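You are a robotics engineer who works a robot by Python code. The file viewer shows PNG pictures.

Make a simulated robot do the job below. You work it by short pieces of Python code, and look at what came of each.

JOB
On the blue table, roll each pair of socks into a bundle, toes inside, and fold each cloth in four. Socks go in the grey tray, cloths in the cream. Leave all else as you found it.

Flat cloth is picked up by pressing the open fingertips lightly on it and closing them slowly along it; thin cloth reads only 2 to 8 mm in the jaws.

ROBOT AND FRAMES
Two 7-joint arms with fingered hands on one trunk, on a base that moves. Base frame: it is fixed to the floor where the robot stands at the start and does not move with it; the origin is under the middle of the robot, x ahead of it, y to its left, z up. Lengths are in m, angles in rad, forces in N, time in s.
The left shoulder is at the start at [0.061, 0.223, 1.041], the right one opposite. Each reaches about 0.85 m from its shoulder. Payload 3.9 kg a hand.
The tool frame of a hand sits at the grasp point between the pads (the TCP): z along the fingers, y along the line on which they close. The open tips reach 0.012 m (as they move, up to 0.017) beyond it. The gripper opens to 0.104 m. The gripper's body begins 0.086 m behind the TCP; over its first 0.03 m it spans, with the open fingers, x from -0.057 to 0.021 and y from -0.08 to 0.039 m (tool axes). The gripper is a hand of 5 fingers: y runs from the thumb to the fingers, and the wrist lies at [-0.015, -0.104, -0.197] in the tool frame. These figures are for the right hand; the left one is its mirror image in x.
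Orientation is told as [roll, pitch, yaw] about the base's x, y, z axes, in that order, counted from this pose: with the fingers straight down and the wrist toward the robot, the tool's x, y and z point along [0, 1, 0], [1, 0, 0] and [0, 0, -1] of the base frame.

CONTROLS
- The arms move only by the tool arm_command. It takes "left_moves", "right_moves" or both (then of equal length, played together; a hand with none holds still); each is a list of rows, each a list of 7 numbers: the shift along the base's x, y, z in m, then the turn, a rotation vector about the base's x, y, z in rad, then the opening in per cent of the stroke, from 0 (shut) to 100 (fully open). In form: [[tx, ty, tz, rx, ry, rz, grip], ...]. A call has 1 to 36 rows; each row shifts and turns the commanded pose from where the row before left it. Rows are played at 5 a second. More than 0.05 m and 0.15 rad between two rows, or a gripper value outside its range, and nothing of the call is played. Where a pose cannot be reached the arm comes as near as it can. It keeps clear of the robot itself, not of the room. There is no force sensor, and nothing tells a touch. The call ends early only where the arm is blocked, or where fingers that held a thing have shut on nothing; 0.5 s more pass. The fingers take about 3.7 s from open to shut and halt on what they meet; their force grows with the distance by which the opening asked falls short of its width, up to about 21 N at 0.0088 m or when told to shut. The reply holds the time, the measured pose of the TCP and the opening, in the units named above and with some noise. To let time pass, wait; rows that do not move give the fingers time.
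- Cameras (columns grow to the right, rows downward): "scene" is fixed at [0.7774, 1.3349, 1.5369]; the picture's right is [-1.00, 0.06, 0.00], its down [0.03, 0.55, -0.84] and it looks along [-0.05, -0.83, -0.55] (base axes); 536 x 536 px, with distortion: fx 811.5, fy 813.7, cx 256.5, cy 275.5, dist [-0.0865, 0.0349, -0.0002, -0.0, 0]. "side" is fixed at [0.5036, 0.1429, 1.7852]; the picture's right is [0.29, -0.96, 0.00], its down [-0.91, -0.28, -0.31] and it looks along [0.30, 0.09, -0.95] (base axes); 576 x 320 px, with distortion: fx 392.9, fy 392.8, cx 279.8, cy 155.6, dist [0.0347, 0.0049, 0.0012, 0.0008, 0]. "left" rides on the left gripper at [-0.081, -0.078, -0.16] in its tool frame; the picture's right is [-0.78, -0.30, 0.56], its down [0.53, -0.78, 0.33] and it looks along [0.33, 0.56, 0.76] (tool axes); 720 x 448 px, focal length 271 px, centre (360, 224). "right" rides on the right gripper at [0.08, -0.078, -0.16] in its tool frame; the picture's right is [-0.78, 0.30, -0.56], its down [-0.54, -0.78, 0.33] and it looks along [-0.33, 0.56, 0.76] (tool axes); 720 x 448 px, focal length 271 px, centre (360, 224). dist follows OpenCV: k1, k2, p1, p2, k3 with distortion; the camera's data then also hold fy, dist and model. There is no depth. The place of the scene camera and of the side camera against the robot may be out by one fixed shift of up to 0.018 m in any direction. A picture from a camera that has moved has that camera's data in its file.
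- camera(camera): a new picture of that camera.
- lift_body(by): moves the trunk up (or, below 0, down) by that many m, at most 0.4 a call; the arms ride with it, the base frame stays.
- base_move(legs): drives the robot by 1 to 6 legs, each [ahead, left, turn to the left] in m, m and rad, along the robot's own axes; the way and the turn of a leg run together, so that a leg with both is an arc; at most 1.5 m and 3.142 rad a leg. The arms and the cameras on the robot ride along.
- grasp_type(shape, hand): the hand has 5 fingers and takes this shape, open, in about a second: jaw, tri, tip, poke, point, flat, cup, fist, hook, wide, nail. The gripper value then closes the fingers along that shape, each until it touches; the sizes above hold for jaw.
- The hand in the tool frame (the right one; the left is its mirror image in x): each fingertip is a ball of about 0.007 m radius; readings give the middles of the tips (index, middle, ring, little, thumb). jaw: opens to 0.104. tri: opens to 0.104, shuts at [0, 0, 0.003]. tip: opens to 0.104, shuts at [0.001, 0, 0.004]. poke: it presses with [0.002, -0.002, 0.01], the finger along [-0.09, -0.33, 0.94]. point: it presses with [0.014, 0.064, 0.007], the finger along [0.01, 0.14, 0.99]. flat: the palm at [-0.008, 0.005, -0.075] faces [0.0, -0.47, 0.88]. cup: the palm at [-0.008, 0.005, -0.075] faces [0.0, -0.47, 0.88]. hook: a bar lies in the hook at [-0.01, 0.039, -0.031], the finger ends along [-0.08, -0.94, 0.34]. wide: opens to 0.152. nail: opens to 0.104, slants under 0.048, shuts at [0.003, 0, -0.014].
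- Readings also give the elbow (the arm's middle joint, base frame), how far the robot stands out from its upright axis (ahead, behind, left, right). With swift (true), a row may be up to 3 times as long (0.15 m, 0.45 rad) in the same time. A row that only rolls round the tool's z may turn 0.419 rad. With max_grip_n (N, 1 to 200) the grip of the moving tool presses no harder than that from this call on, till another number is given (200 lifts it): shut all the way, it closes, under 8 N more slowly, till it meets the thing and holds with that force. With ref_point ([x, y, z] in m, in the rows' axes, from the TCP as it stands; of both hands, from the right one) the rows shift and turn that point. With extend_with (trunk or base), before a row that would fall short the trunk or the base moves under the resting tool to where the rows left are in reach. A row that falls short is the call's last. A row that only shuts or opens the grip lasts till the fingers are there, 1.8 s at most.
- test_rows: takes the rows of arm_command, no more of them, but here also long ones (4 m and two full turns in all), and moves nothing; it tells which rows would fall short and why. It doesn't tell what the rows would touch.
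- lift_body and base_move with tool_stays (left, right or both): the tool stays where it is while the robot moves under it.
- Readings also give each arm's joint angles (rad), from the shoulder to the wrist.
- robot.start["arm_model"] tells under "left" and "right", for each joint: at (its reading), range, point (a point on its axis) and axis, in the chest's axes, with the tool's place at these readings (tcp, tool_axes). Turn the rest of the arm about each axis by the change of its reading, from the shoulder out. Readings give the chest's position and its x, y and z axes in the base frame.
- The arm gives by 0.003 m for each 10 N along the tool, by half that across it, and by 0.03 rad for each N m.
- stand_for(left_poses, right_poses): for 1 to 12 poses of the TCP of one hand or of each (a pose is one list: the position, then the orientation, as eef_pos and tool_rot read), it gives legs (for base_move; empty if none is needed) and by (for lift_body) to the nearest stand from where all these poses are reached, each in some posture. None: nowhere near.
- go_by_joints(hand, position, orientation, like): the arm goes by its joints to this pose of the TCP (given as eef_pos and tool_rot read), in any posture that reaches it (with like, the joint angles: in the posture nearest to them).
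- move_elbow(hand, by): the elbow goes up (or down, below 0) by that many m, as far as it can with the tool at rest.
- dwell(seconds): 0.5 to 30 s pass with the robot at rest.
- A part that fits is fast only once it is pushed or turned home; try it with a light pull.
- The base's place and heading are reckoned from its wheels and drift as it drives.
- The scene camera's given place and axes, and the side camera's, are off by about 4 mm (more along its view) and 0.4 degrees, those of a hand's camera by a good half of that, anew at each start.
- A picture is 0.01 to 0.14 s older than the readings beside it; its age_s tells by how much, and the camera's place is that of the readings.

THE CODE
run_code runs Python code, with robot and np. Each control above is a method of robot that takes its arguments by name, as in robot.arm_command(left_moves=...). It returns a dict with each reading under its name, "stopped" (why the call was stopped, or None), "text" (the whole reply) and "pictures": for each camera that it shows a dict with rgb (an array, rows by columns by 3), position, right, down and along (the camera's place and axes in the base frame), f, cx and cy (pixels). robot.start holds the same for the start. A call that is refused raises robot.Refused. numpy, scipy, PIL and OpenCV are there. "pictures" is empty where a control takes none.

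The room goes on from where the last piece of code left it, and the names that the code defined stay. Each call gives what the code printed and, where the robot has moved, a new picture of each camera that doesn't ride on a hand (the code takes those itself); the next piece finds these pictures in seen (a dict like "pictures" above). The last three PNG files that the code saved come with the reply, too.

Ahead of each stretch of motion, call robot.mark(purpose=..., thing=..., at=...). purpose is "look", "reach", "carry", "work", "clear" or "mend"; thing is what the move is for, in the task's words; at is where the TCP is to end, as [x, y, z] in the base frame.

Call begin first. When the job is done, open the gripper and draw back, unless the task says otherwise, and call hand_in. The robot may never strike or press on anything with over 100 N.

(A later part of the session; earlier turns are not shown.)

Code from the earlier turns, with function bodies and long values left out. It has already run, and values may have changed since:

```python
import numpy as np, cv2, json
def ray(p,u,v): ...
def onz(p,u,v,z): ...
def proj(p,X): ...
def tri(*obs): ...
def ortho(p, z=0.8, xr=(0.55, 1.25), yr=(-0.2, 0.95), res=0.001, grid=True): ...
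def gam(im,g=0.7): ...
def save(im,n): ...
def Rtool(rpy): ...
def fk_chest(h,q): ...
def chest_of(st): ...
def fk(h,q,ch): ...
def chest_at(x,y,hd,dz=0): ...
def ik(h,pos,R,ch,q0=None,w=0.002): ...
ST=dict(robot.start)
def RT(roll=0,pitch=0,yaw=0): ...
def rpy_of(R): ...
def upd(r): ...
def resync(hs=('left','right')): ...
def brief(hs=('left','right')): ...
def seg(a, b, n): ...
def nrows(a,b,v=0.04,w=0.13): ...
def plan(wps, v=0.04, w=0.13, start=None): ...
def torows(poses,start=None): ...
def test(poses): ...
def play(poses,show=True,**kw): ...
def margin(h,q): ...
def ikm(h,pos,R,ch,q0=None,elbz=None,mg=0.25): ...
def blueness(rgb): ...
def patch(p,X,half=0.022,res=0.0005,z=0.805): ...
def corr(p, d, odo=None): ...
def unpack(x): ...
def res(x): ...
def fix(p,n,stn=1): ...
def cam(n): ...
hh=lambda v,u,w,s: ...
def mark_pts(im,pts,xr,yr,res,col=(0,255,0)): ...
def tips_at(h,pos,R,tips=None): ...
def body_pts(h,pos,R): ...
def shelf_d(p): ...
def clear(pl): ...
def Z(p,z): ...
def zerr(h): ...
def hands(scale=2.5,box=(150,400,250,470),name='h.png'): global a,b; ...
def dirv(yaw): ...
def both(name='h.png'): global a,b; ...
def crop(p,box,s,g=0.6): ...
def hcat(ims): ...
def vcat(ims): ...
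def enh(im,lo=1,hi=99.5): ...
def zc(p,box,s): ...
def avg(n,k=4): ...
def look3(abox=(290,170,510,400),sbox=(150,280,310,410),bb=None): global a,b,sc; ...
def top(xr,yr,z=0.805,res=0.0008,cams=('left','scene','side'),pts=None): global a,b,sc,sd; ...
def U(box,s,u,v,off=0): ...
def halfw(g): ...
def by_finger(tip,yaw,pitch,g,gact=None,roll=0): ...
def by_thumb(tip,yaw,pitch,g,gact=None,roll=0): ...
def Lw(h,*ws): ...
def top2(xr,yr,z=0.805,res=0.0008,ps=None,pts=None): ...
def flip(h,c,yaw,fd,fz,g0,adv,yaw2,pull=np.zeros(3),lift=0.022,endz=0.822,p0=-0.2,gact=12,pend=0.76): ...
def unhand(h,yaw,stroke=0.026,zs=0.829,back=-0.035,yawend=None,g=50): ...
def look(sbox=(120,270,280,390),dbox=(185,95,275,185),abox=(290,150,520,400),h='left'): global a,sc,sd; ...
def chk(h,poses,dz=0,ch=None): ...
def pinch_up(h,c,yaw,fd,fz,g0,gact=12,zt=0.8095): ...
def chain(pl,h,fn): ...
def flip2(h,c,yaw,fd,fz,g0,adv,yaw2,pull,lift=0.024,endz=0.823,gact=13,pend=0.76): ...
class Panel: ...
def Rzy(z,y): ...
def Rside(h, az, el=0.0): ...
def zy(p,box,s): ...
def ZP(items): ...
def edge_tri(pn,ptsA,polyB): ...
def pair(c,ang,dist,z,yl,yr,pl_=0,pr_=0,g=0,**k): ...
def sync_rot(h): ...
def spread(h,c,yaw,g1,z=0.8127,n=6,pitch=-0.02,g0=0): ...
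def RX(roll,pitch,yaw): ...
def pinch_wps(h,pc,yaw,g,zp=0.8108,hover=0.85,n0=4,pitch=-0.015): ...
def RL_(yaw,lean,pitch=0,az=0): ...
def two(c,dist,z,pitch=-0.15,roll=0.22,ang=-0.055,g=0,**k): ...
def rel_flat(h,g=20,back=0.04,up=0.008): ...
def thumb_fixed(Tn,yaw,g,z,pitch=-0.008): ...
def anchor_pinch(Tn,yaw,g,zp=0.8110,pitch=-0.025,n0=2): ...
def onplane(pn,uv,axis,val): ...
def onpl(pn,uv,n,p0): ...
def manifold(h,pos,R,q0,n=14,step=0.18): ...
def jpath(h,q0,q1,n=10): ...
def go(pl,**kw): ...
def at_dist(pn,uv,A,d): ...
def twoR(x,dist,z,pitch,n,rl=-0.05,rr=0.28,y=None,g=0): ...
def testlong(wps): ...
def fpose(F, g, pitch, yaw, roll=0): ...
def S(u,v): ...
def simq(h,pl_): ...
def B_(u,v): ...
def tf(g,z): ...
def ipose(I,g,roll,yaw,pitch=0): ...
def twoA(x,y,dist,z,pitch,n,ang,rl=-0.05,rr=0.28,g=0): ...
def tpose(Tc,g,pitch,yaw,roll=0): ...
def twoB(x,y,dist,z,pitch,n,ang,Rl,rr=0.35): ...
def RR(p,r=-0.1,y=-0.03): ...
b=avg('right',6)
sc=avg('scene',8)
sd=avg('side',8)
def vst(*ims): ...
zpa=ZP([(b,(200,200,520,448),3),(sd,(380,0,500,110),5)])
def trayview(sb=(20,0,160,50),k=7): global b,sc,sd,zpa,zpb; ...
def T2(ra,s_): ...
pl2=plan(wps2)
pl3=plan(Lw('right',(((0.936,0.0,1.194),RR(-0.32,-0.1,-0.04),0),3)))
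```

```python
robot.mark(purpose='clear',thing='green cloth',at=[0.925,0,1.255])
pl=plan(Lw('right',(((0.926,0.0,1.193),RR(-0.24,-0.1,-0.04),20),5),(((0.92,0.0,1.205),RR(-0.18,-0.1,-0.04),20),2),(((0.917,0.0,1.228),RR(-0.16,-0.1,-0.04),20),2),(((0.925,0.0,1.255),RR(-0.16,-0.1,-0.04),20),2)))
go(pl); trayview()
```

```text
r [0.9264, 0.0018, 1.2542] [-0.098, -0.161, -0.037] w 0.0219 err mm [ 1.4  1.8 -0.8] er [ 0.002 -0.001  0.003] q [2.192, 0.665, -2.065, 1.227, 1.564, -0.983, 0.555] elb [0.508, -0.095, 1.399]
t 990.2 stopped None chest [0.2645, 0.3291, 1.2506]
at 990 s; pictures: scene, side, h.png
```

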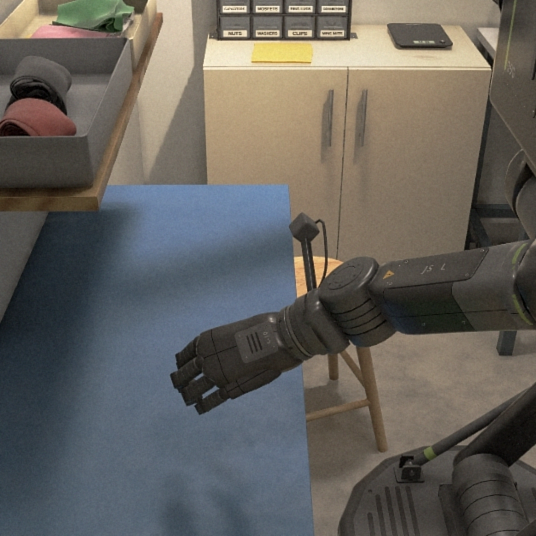

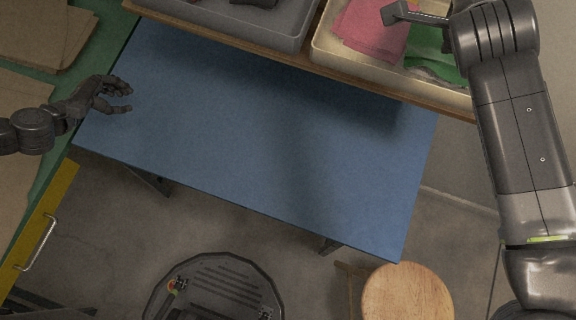

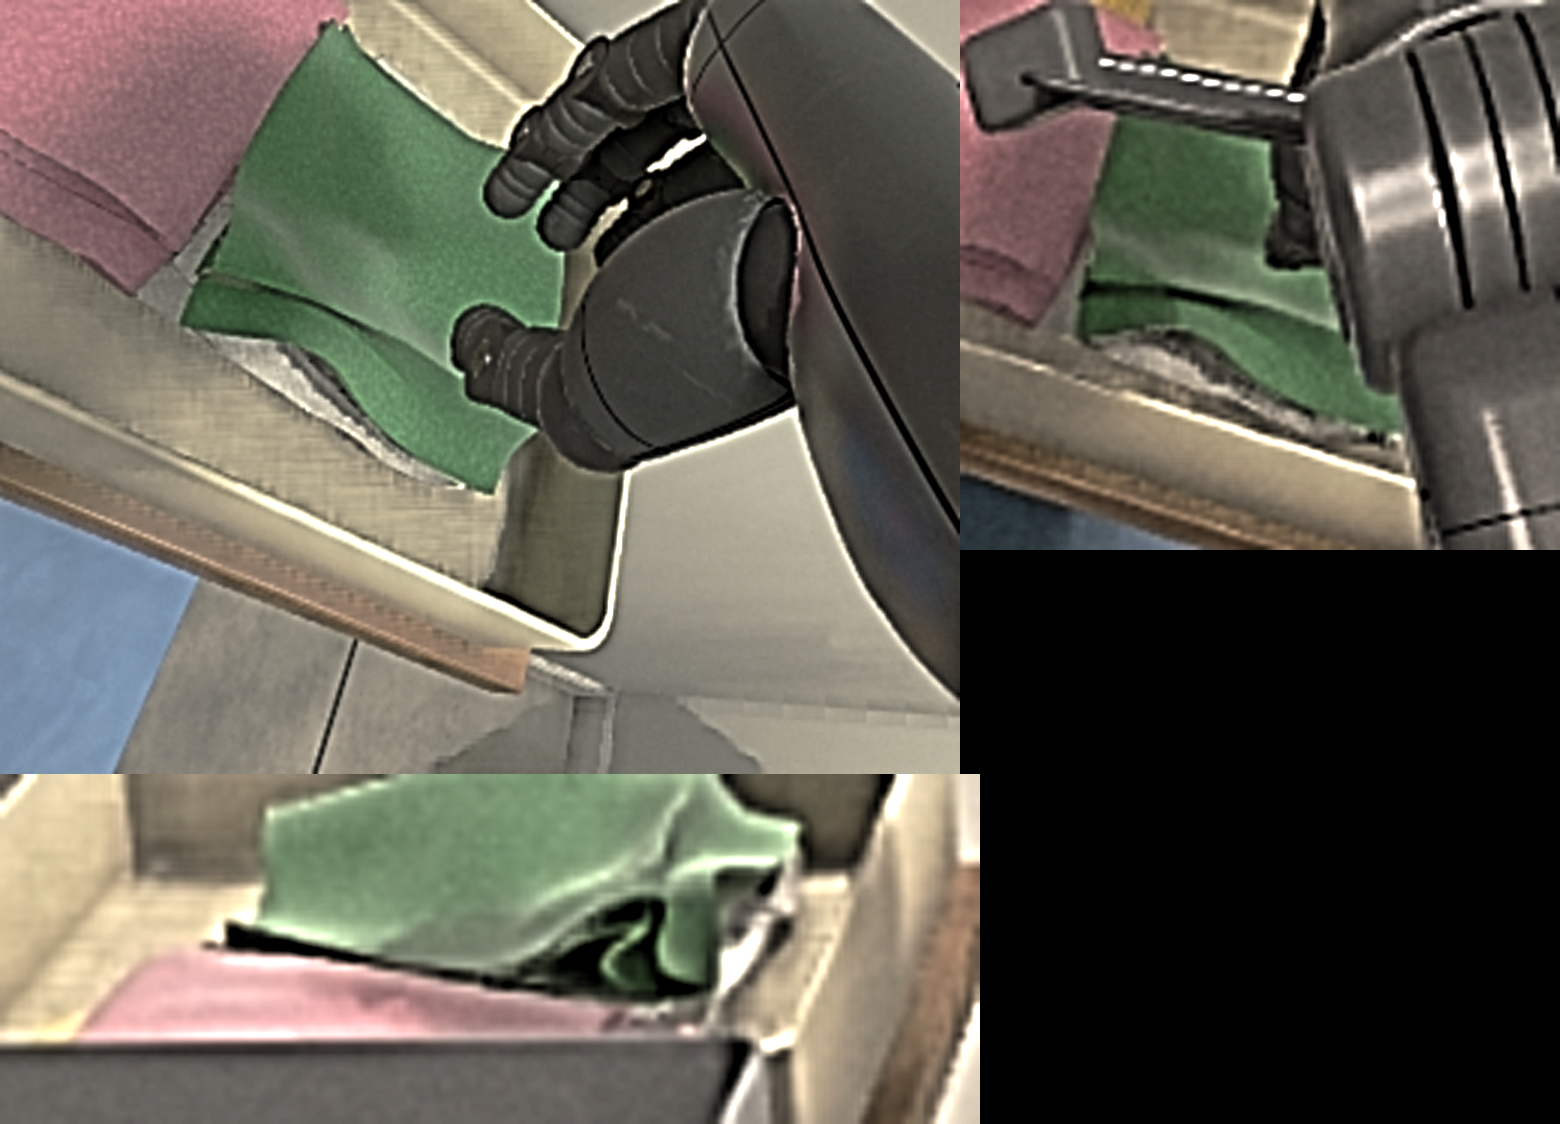

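```python
H=zpa.im.shape[0]
print('near right',T2((495,490),(800,828)))
print('near left',T2((183,322),(712,992)))
print('far left',T2((340,22),(228,928)))
print('left crease top',T2((197,272),(660,900)))
print('right edge pt',zpa.z((535,432),1.2),zpa.z((565,262),1.19))
for X in [(1.01,-0.07,1.18),(1.01,-0.07,1.19),(0.96,-0.07,1.19),(0.96,-0.07,1.2),(0.96,-0.03,1.2),(0.93,-0.03,1.2),(0.93,0.0,1.2),(0.93,0.0,1.19)]:
    u,v=proj(sc,np.array([X]))[0]; print(X,((u-20+.5)*7).round(),((v+.5)*7+H).round())
save(ZP([(b,(230,180,420,370),6)]).im,'h.png')
```

```text
near right (array([ 0.9052, -0.0701,  1.167 ]), [0.0016, 0.0016])
near left (array([0.916 , 0.0423, 1.1595]), [0.0001, 0.0001])
far left (array([1.0238, 0.0447, 1.1783]), [0.0011, 0.0011])
left crease top (array([0.9231, 0.0504, 1.1821]), [0.0019, 0.0019])
right edge pt [ 0.9157 -0.056   1.2   ] [ 0.9821 -0.0645  1.19  ]
(1.01, -0.07, 1.18) 357.0 783.0
(1.01, -0.07, 1.19) 352.0 741.0
(0.96, -0.07, 1.19) 559.0 736.0
(0.96, -0.07, 1.2) 555.0 694.0
(0.96, -0.03, 1.2) 536.0 736.0
(0.93, -0.03, 1.2) 665.0 733.0
(0.93, 0.0, 1.2) 652.0 766.0
(0.93, 0.0, 1.19) 656.0 809.0
at 990 s; pictures: h.png
```

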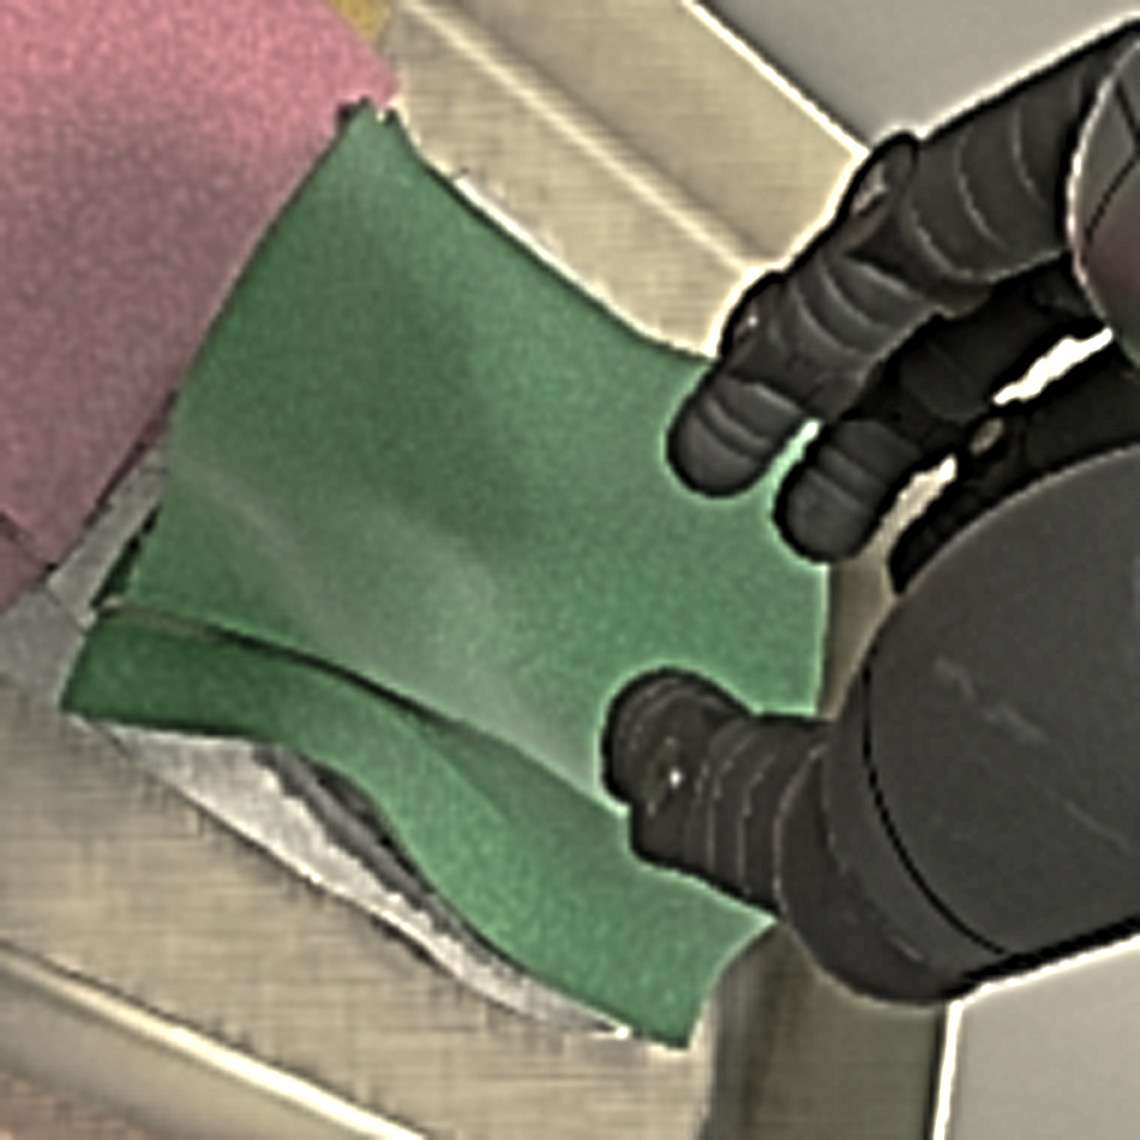

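```python
robot.mark(purpose='work',thing='green cloth',at=[0.93,-0.008,1.179])
Rp=RT(0.06,-0.14,-0.05)
pl=plan(Lw('right',(((0.942,-0.008,1.215),Rp,8),3),(((0.938,-0.008,1.192),Rp,8),2),(((0.93,-0.008,1.179),Rp,8),3),(((0.93,-0.008,1.179),Rp,8),3),(((0.928,-0.008,1.21),Rp,8),3),(((0.915,-0.004,1.262),RT(0,-0.16,-0.05),15),3)))
clear(pl); go(pl); trayview()
```

```text
right rows 17 shelf clearance -0.010 at 7 body over table 0.402
r [0.9159, -0.0024, 1.2613] [0.004, -0.162, -0.045] w 0.0157 err mm [ 0.9  1.6 -0.7] er [ 0.004 -0.002  0.006] q [2.197, 0.726, -2.033, 1.248, 1.627, -0.972, 0.538] elb [0.496, -0.111, 1.394]
t 993.9 stopped None chest [0.2641, 0.3289, 1.2506]
at 994 s; pictures: scene, side, h.png
```

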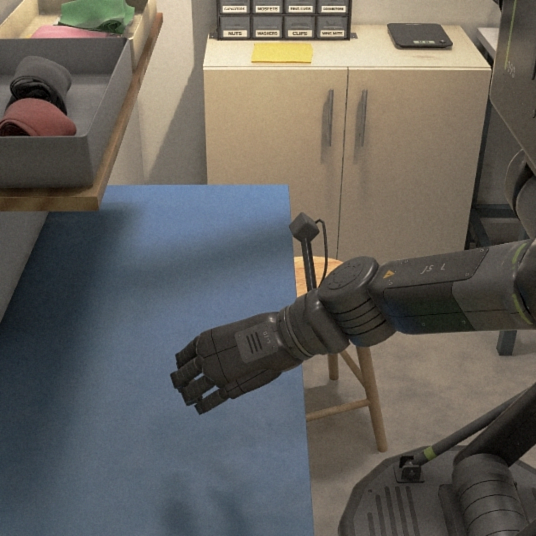

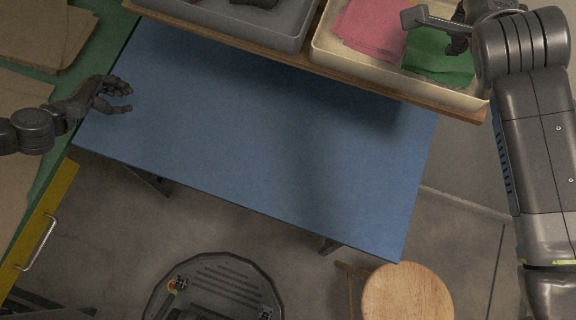

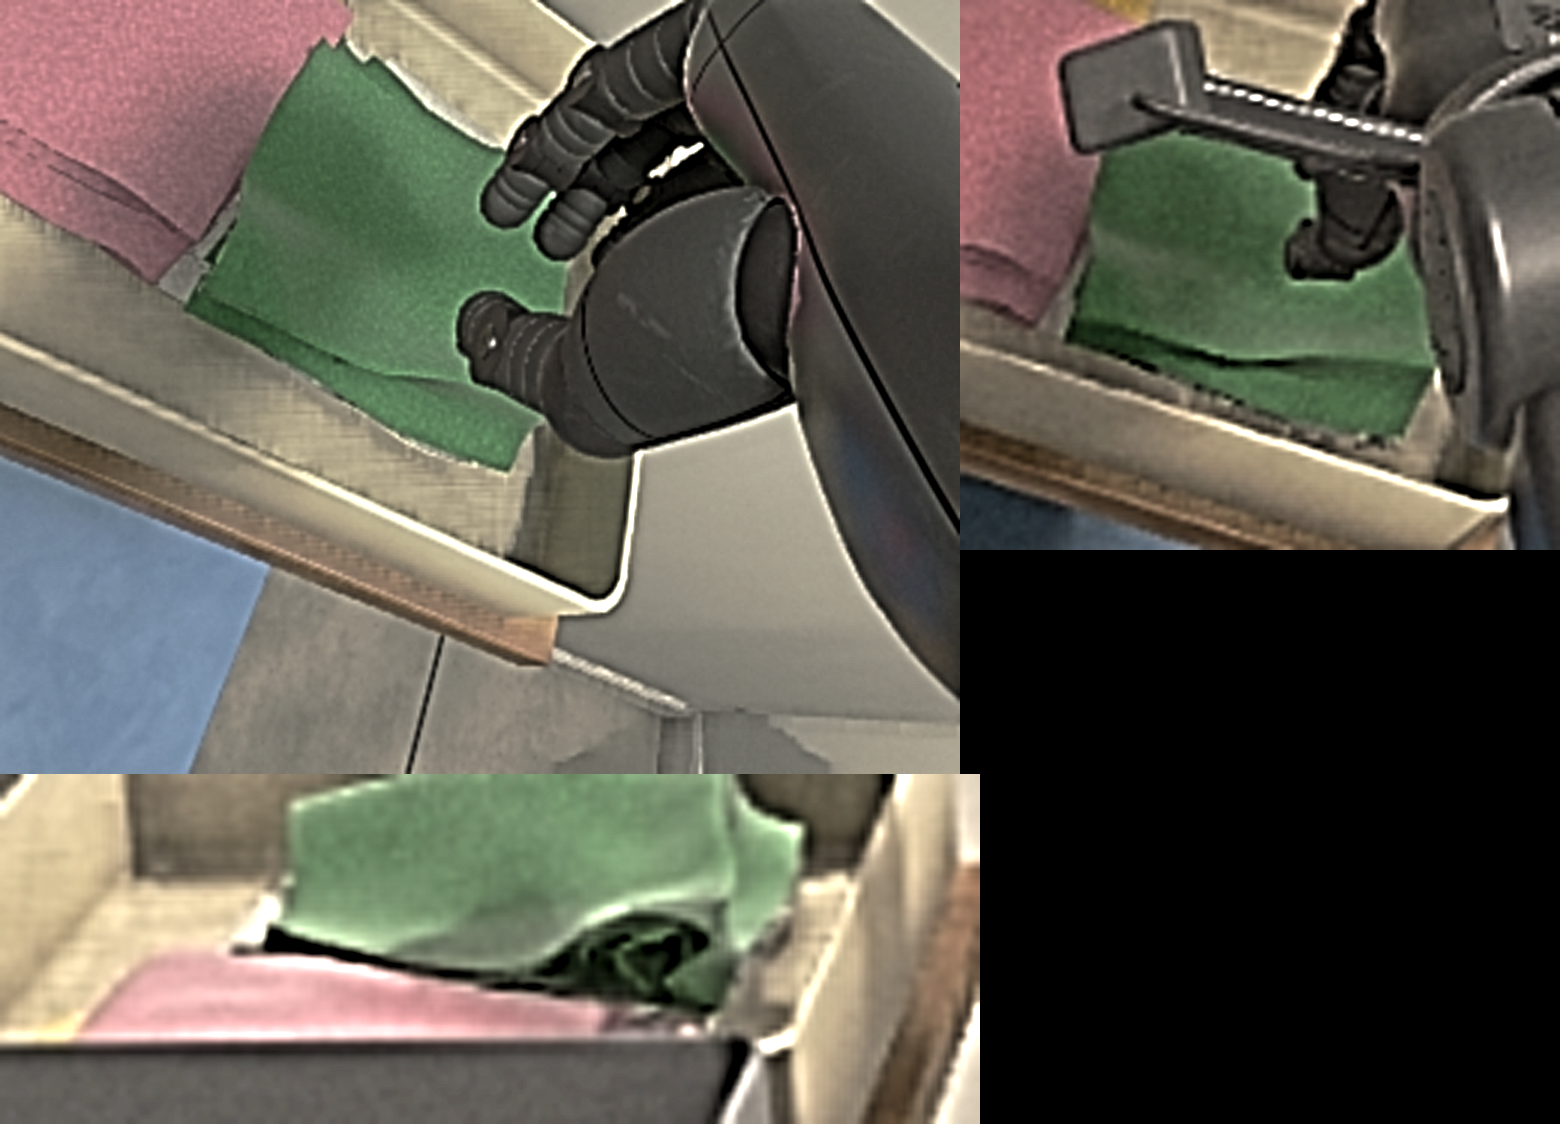

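```python
H=zpa.im.shape[0]
print('near right',T2((510,470),(802,828)), zpa.tri((510,470),(1398,437)))
print('ridge right end',zpa.tri((542,422),(1432,372)))
print('ridge left',T2((192,295),(712,930)))
print('far left',T2((322,42),(268,935)))
print(b['position'],sd['position'])
for z in (1.18,1.19,1.2,1.21):
    X=zpa.z((542,422),z); u,v=proj(sc,np.array([X]))[0]; u2,v2=proj(sd,np.array([X]))[0]; print(X.round(3),((u-20+.5)*7).round(),((v+.5)*7+H).round(),' side',((u2-380+.5)*5+960).round(),((v2+.5)*5).round())
save(vst(ZP([(b,(230,190,400,360),6)]).im,ZP([(sc,(50,0,150,40),10)]).im),'h.png')
```

```text
near right (array([ 0.9042, -0.0703,  1.1668]), [0.001, 0.001]) (array([ 0.9052, -0.0712,  1.1633]), [0.0016, 0.0016])
ridge right end (array([ 0.9184, -0.07  ,  1.1822]), [0.0004, 0.0004])
ridge left (array([0.9131, 0.0488, 1.175 ]), [0.001, 0.001])
far left (array([1.0138, 0.0486, 1.177 ]), [0.0003, 0.0003])
[0.8187 0.0821 1.4088] [0.5025 0.1422 1.7763]
[ 0.919 -0.071  1.18 ] 733.0 773.0  side 1432.0 376.0
[ 0.915 -0.064  1.19 ] 746.0 738.0  side 1424.0 367.0
[ 0.91  -0.058  1.2  ] 758.0 702.0  side 1415.0 358.0
[ 0.906 -0.051  1.21 ] 771.0 666.0  side 1406.0 348.0
at 994 s; pictures: h.png
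```

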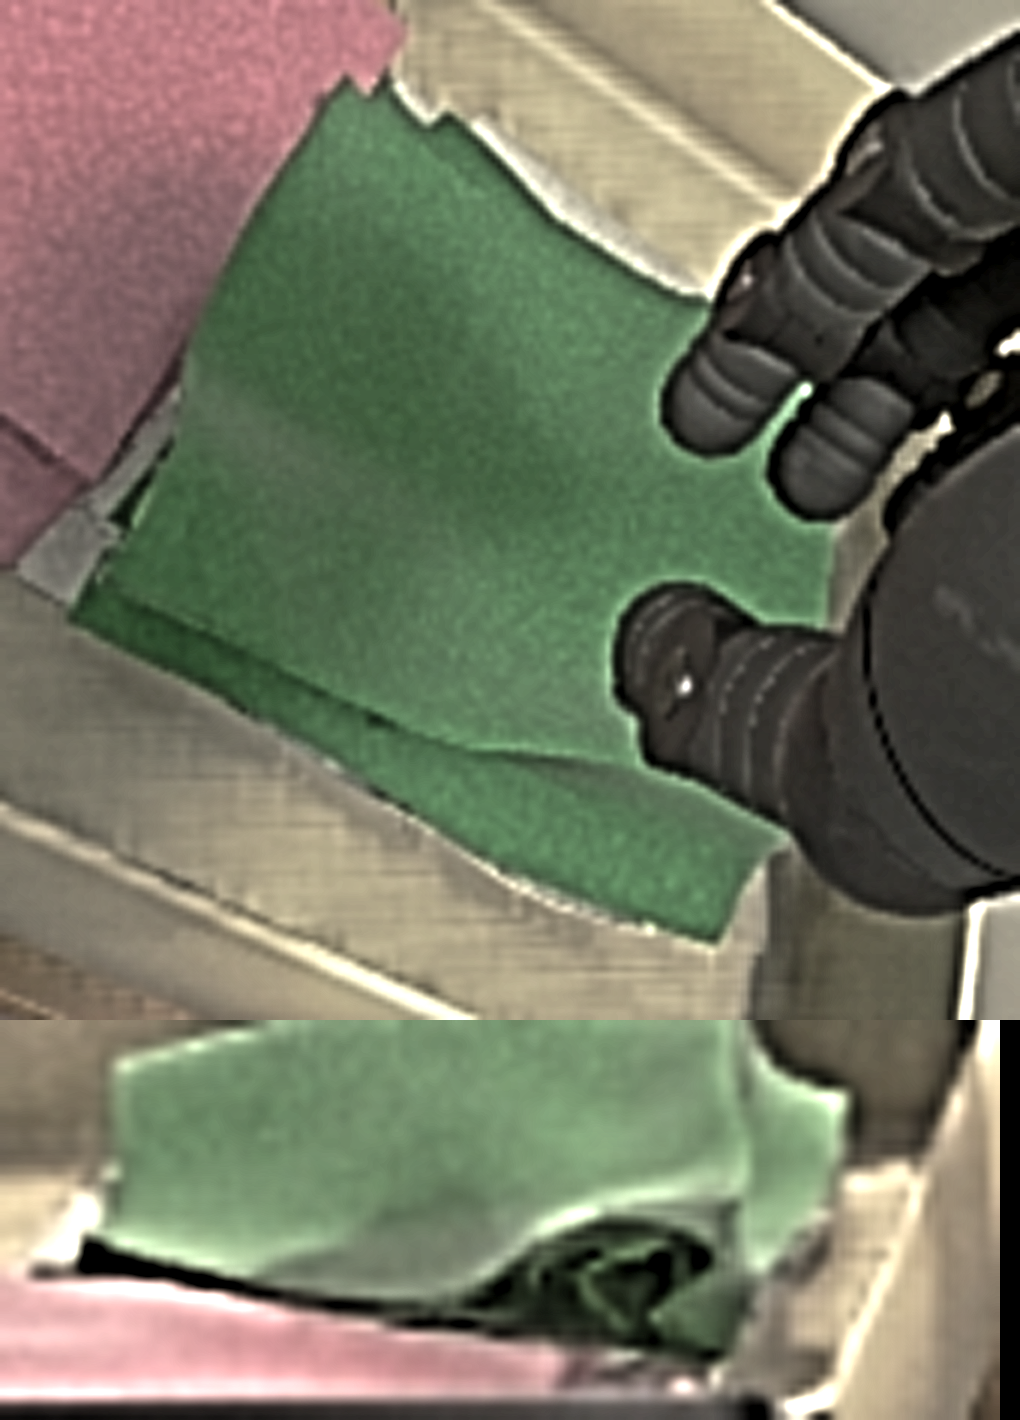

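```python
wps=[dict(right=((0.865,0.0,1.295),RT(0,-0.25,-0.05),30),left=((0.775,0.61,0.945),RT(-0.6,-0.12,0.45),40),n=3),
     dict(right=((0.77,-0.03,1.27),RT(0,-0.4,-0.05),55),left=((0.745,0.61,0.97),RT(-0.56,-0.14,0.5),60),n=4),
     dict(right=((0.69,-0.07,1.17),RT(0,-0.55,-0.03),90),left=((0.71,0.61,1.0),RT(-0.52,-0.16,0.55),90),n=5)]
pl=plan(wps); clear(pl); t_=robot.test_rows(**torows(pl))['text']; print(t_)
ch=chest_of(ST); print(simq('right',pl['right'][2::3])); print(simq('left',pl['left'][2::3]))
```

```text
left rows 12 shelf clearance 0.163 at 2 body over table 0.139
right rows 12 shelf clearance 0.086 at 0 body over table 0.393
every row is in reach
left fingertips at the last pose, as now bent (base frame): [[0.731, 0.615, 1.004], [0.725, 0.629, 0.996], [0.717, 0.643, 0.991], [0.708, 0.66, 0.994], [0.695, 0.6, 0.995]]
right fingertips at the last pose, as now bent (base frame): [[0.706, -0.063, 1.174], [0.705, -0.08, 1.174], [0.704, -0.097, 1.177], [0.698, -0.111, 1.189], [0.68, -0.069, 1.159]]
[array([ 2.34,  0.86, -2.04,  1.52,  1.5 , -1.  ,  0.7 ]), array([ 2.43,  1.16, -2.04,  1.9 ,  1.28, -1.02,  0.84]), array([ 2.42,  1.47, -2.06,  2.18,  1.06, -1.  ,  0.87]), array([ 2.35,  1.81, -2.11,  2.36,  0.87, -0.87,  0.78])]
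[array([ 1.5 ,  1.32, -2.07,  2.05,  0.09, -0.63,  2.33]), array([ 1.53,  1.38, -2.07,  2.18,  0.14, -0.75,  2.27]), array([ 1.56,  1.43, -2.06,  2.29,  0.18, -0.87,  2.22]), array([ 1.59,  1.48, -2.04,  2.4 ,  0.21, -0.98,  2.18])]
at 994 s; pictures: scene, side
```

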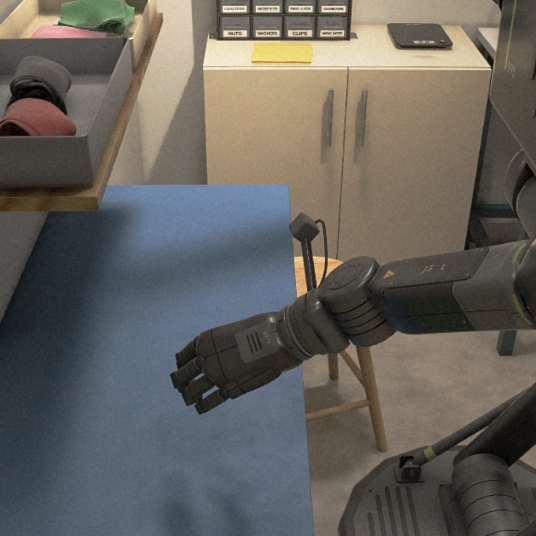

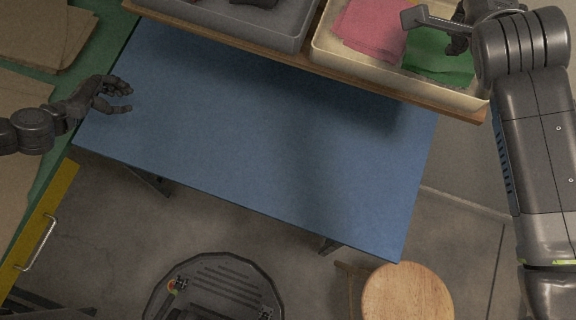

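```python
wps=[dict(right=((0.865,0.0,1.295),RT(0,-0.25,-0.05),30),left=((0.778,0.61,0.945),RT(-0.6,-0.12,0.45),40),n=3),
     dict(right=((0.775,-0.01,1.27),RT(0,-0.36,-0.05),58),left=((0.755,0.61,0.965),RT(-0.56,-0.14,0.5),62),n=5),
     dict(right=((0.70,-0.01,1.17),RT(0,-0.45,-0.03),95),left=((0.725,0.61,0.99),RT(-0.52,-0.16,0.55),95),n=7)]
pl=plan(wps); clear(pl)
robot.mark(purpose='clear',thing='cloths and trays',at=[0.70,-0.01,1.17])
go(pl)
a,b=avg('left',3),avg('right',3); sc=avg('scene',10); sd=avg('side',10)
save(vst(ZP([(sd,(310,0,530,120),6)]).im,ZP([(sc,(0,0,170,150),4),(sd,(140,0,330,60),3)]).im),'h.png')
save(gam(np.vstack([a['rgb'],b['rgb']])),'o.png')
```

```text
left rows 15 shelf clearance 0.161 at 2 body over table 0.139
right rows 15 shelf clearance 0.086 at 0 body over table 0.394
l [0.7263, 0.6106, 0.991] [-0.522, -0.162, 0.548] w 0.0983 err mm [1.3 0.6 1. ] er [-0.001 -0.003 -0.002] q [1.562, 1.435, -2.03, 2.337, 0.202, -0.955, 2.203] elb [0.39, 0.868, 1.241]
r [0.7012, -0.0092, 1.1695] [-0.002, -0.449, -0.023] w 0.0942 err mm [ 1.2  0.8 -0.5] er [-0.002  0.001  0.006] q [2.37, 1.546, -2.154, 2.403, 0.846, -1.014, 1.054] elb [0.302, -0.224, 1.26]
t 998.0 stopped None chest [0.2625, 0.3282, 1.2499]
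at 998 s; pictures: scene, side, h.png, o.png
```

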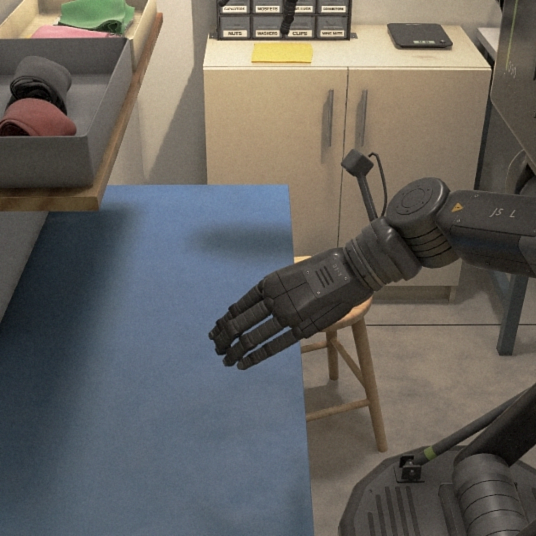

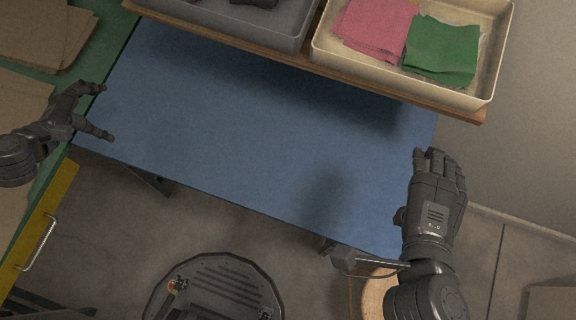

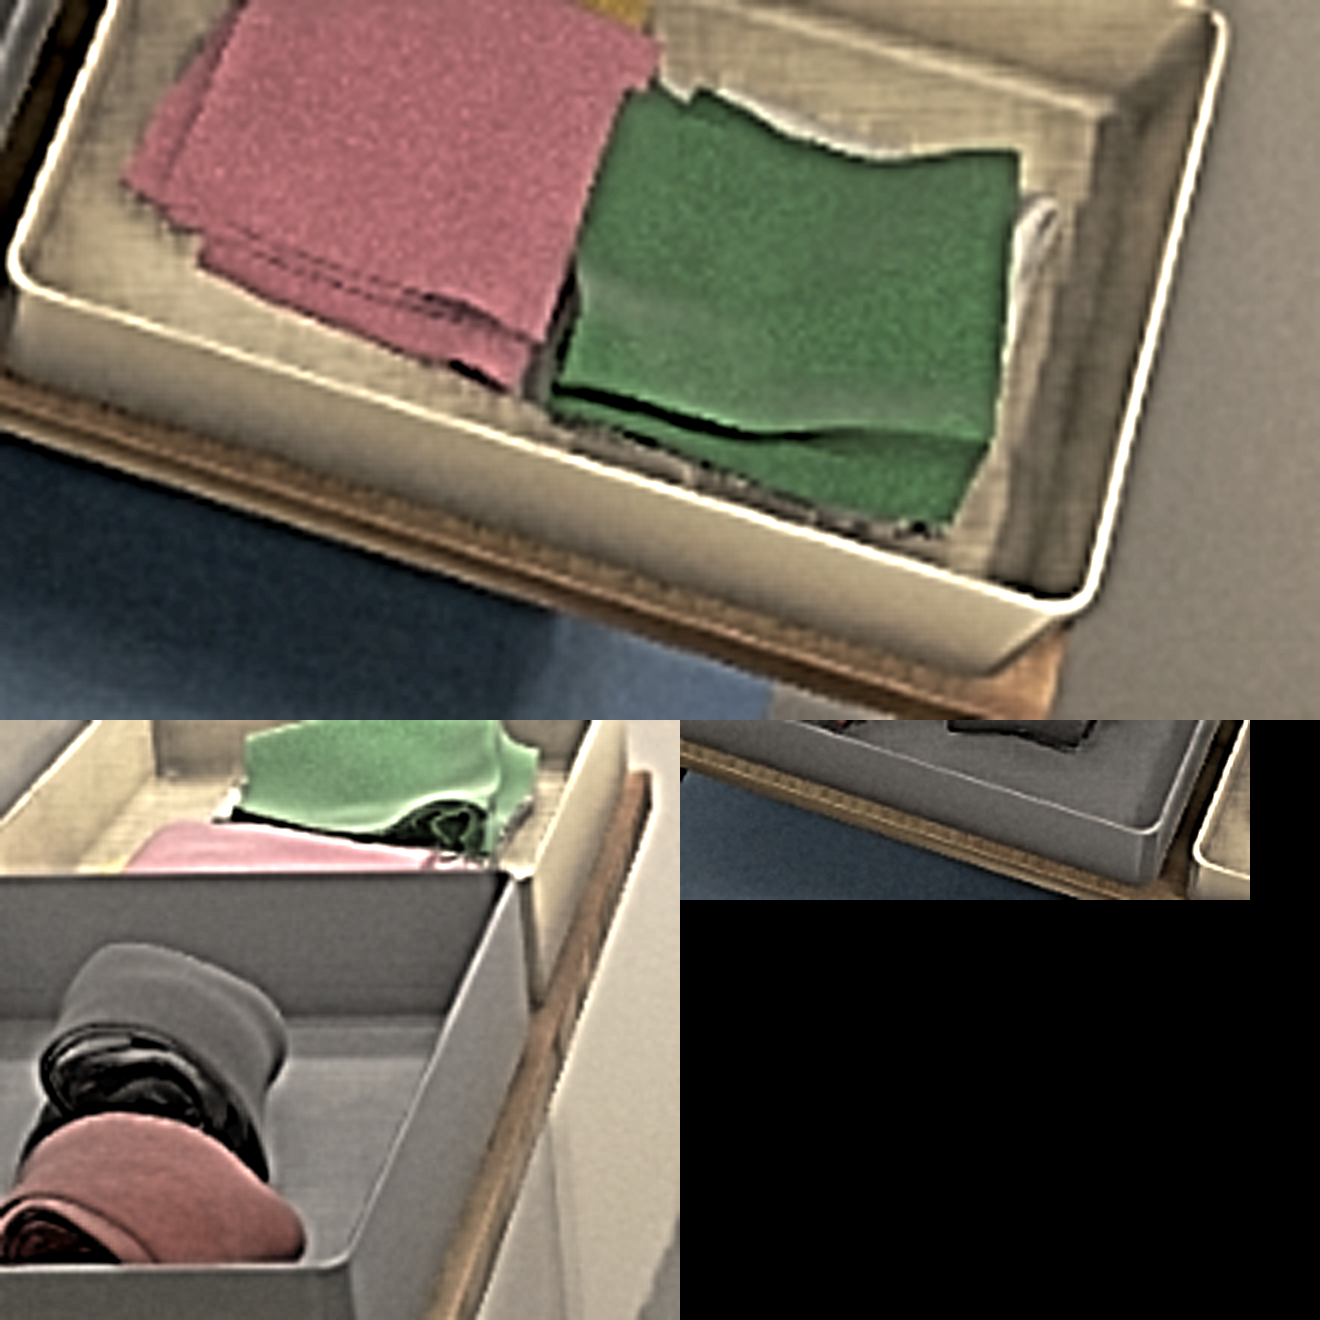

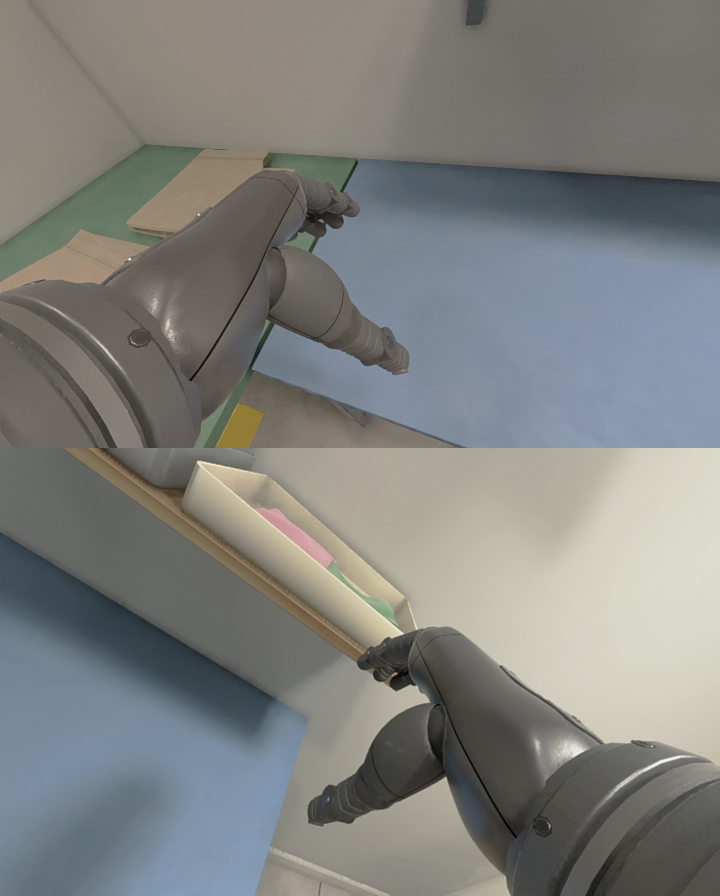

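```python
zs=ZP([(sd,(310,0,530,120),6)]); zc=ZP([(sc,(0,0,170,150),4)])
print('green far right',tri(zs.pt(1018,152),zc.pt(245,17)))
print('green far left',tri(zs.pt(628,92),zc.pt(243,97)))
print('green near right',tri(zs.pt(948,525),zc.pt(538,32)))
s0=robot.start['pictures']
im=vst(np.hstack([s0['scene']['rgb'],sc['rgb'].astype(np.uint8)]),np.hstack([s0['side']['rgb'],sd['rgb'].astype(np.uint8)]))
save(gam(im),'o.png')
zb=ZP([(b,(230,40,430,200),6)]); save(zb.im,'h.png')
```

```text
green far right (array([ 1.0252, -0.0663,  1.1754]), [0.0013, 0.0013])
green far left (array([1.0109, 0.0474, 1.175 ]), [0.0012, 0.0012])
green near right (array([ 0.9028, -0.07  ,  1.1657]), [0.0005, 0.0005])
Traceback (most recent call last):
  File "code435", line 8, in <module>
    zb=ZP([(b,(230,40,430,200),6)]); save(zb.im,'h.png')
  File "code92", line 3, in ZP
    pn=Panel(items); pn.im=hcat([zy(*it) for it in items]); save(pn.im,'h.png'); return pn
  File "code84", line 14, in __init__
    im=zc(p,box,k); s.off.append(x); x+=im.shape[1]; ims.append(im)
TypeError: 'Panel' object is not callable
at 998 s; pictures: h.png, o.png
```

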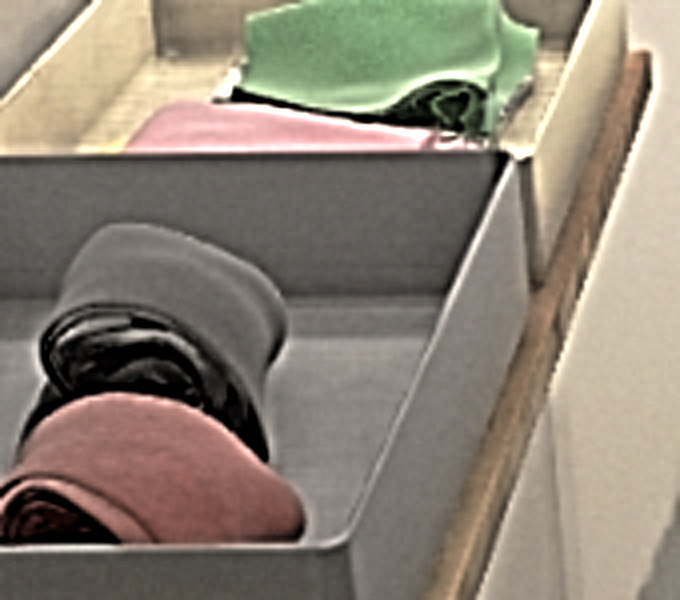

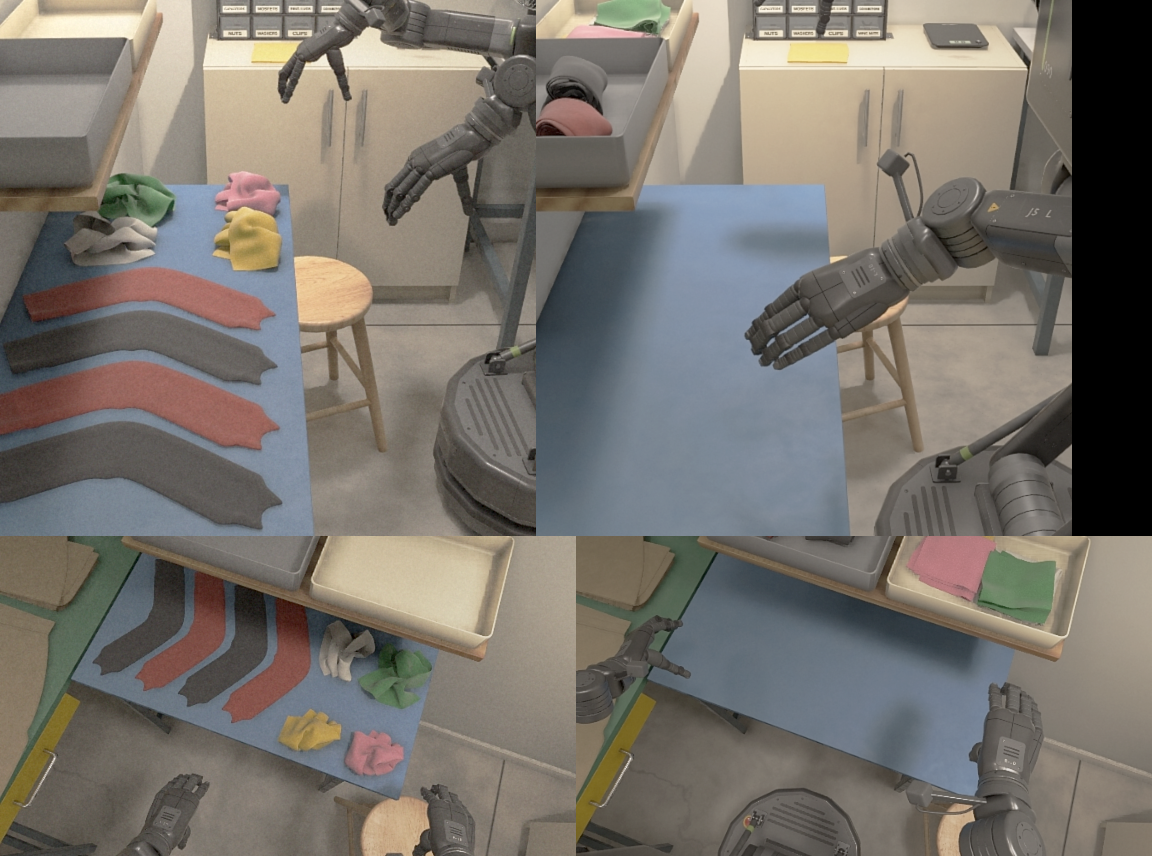

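Request:
hand_in()

```text
Handed in.
```

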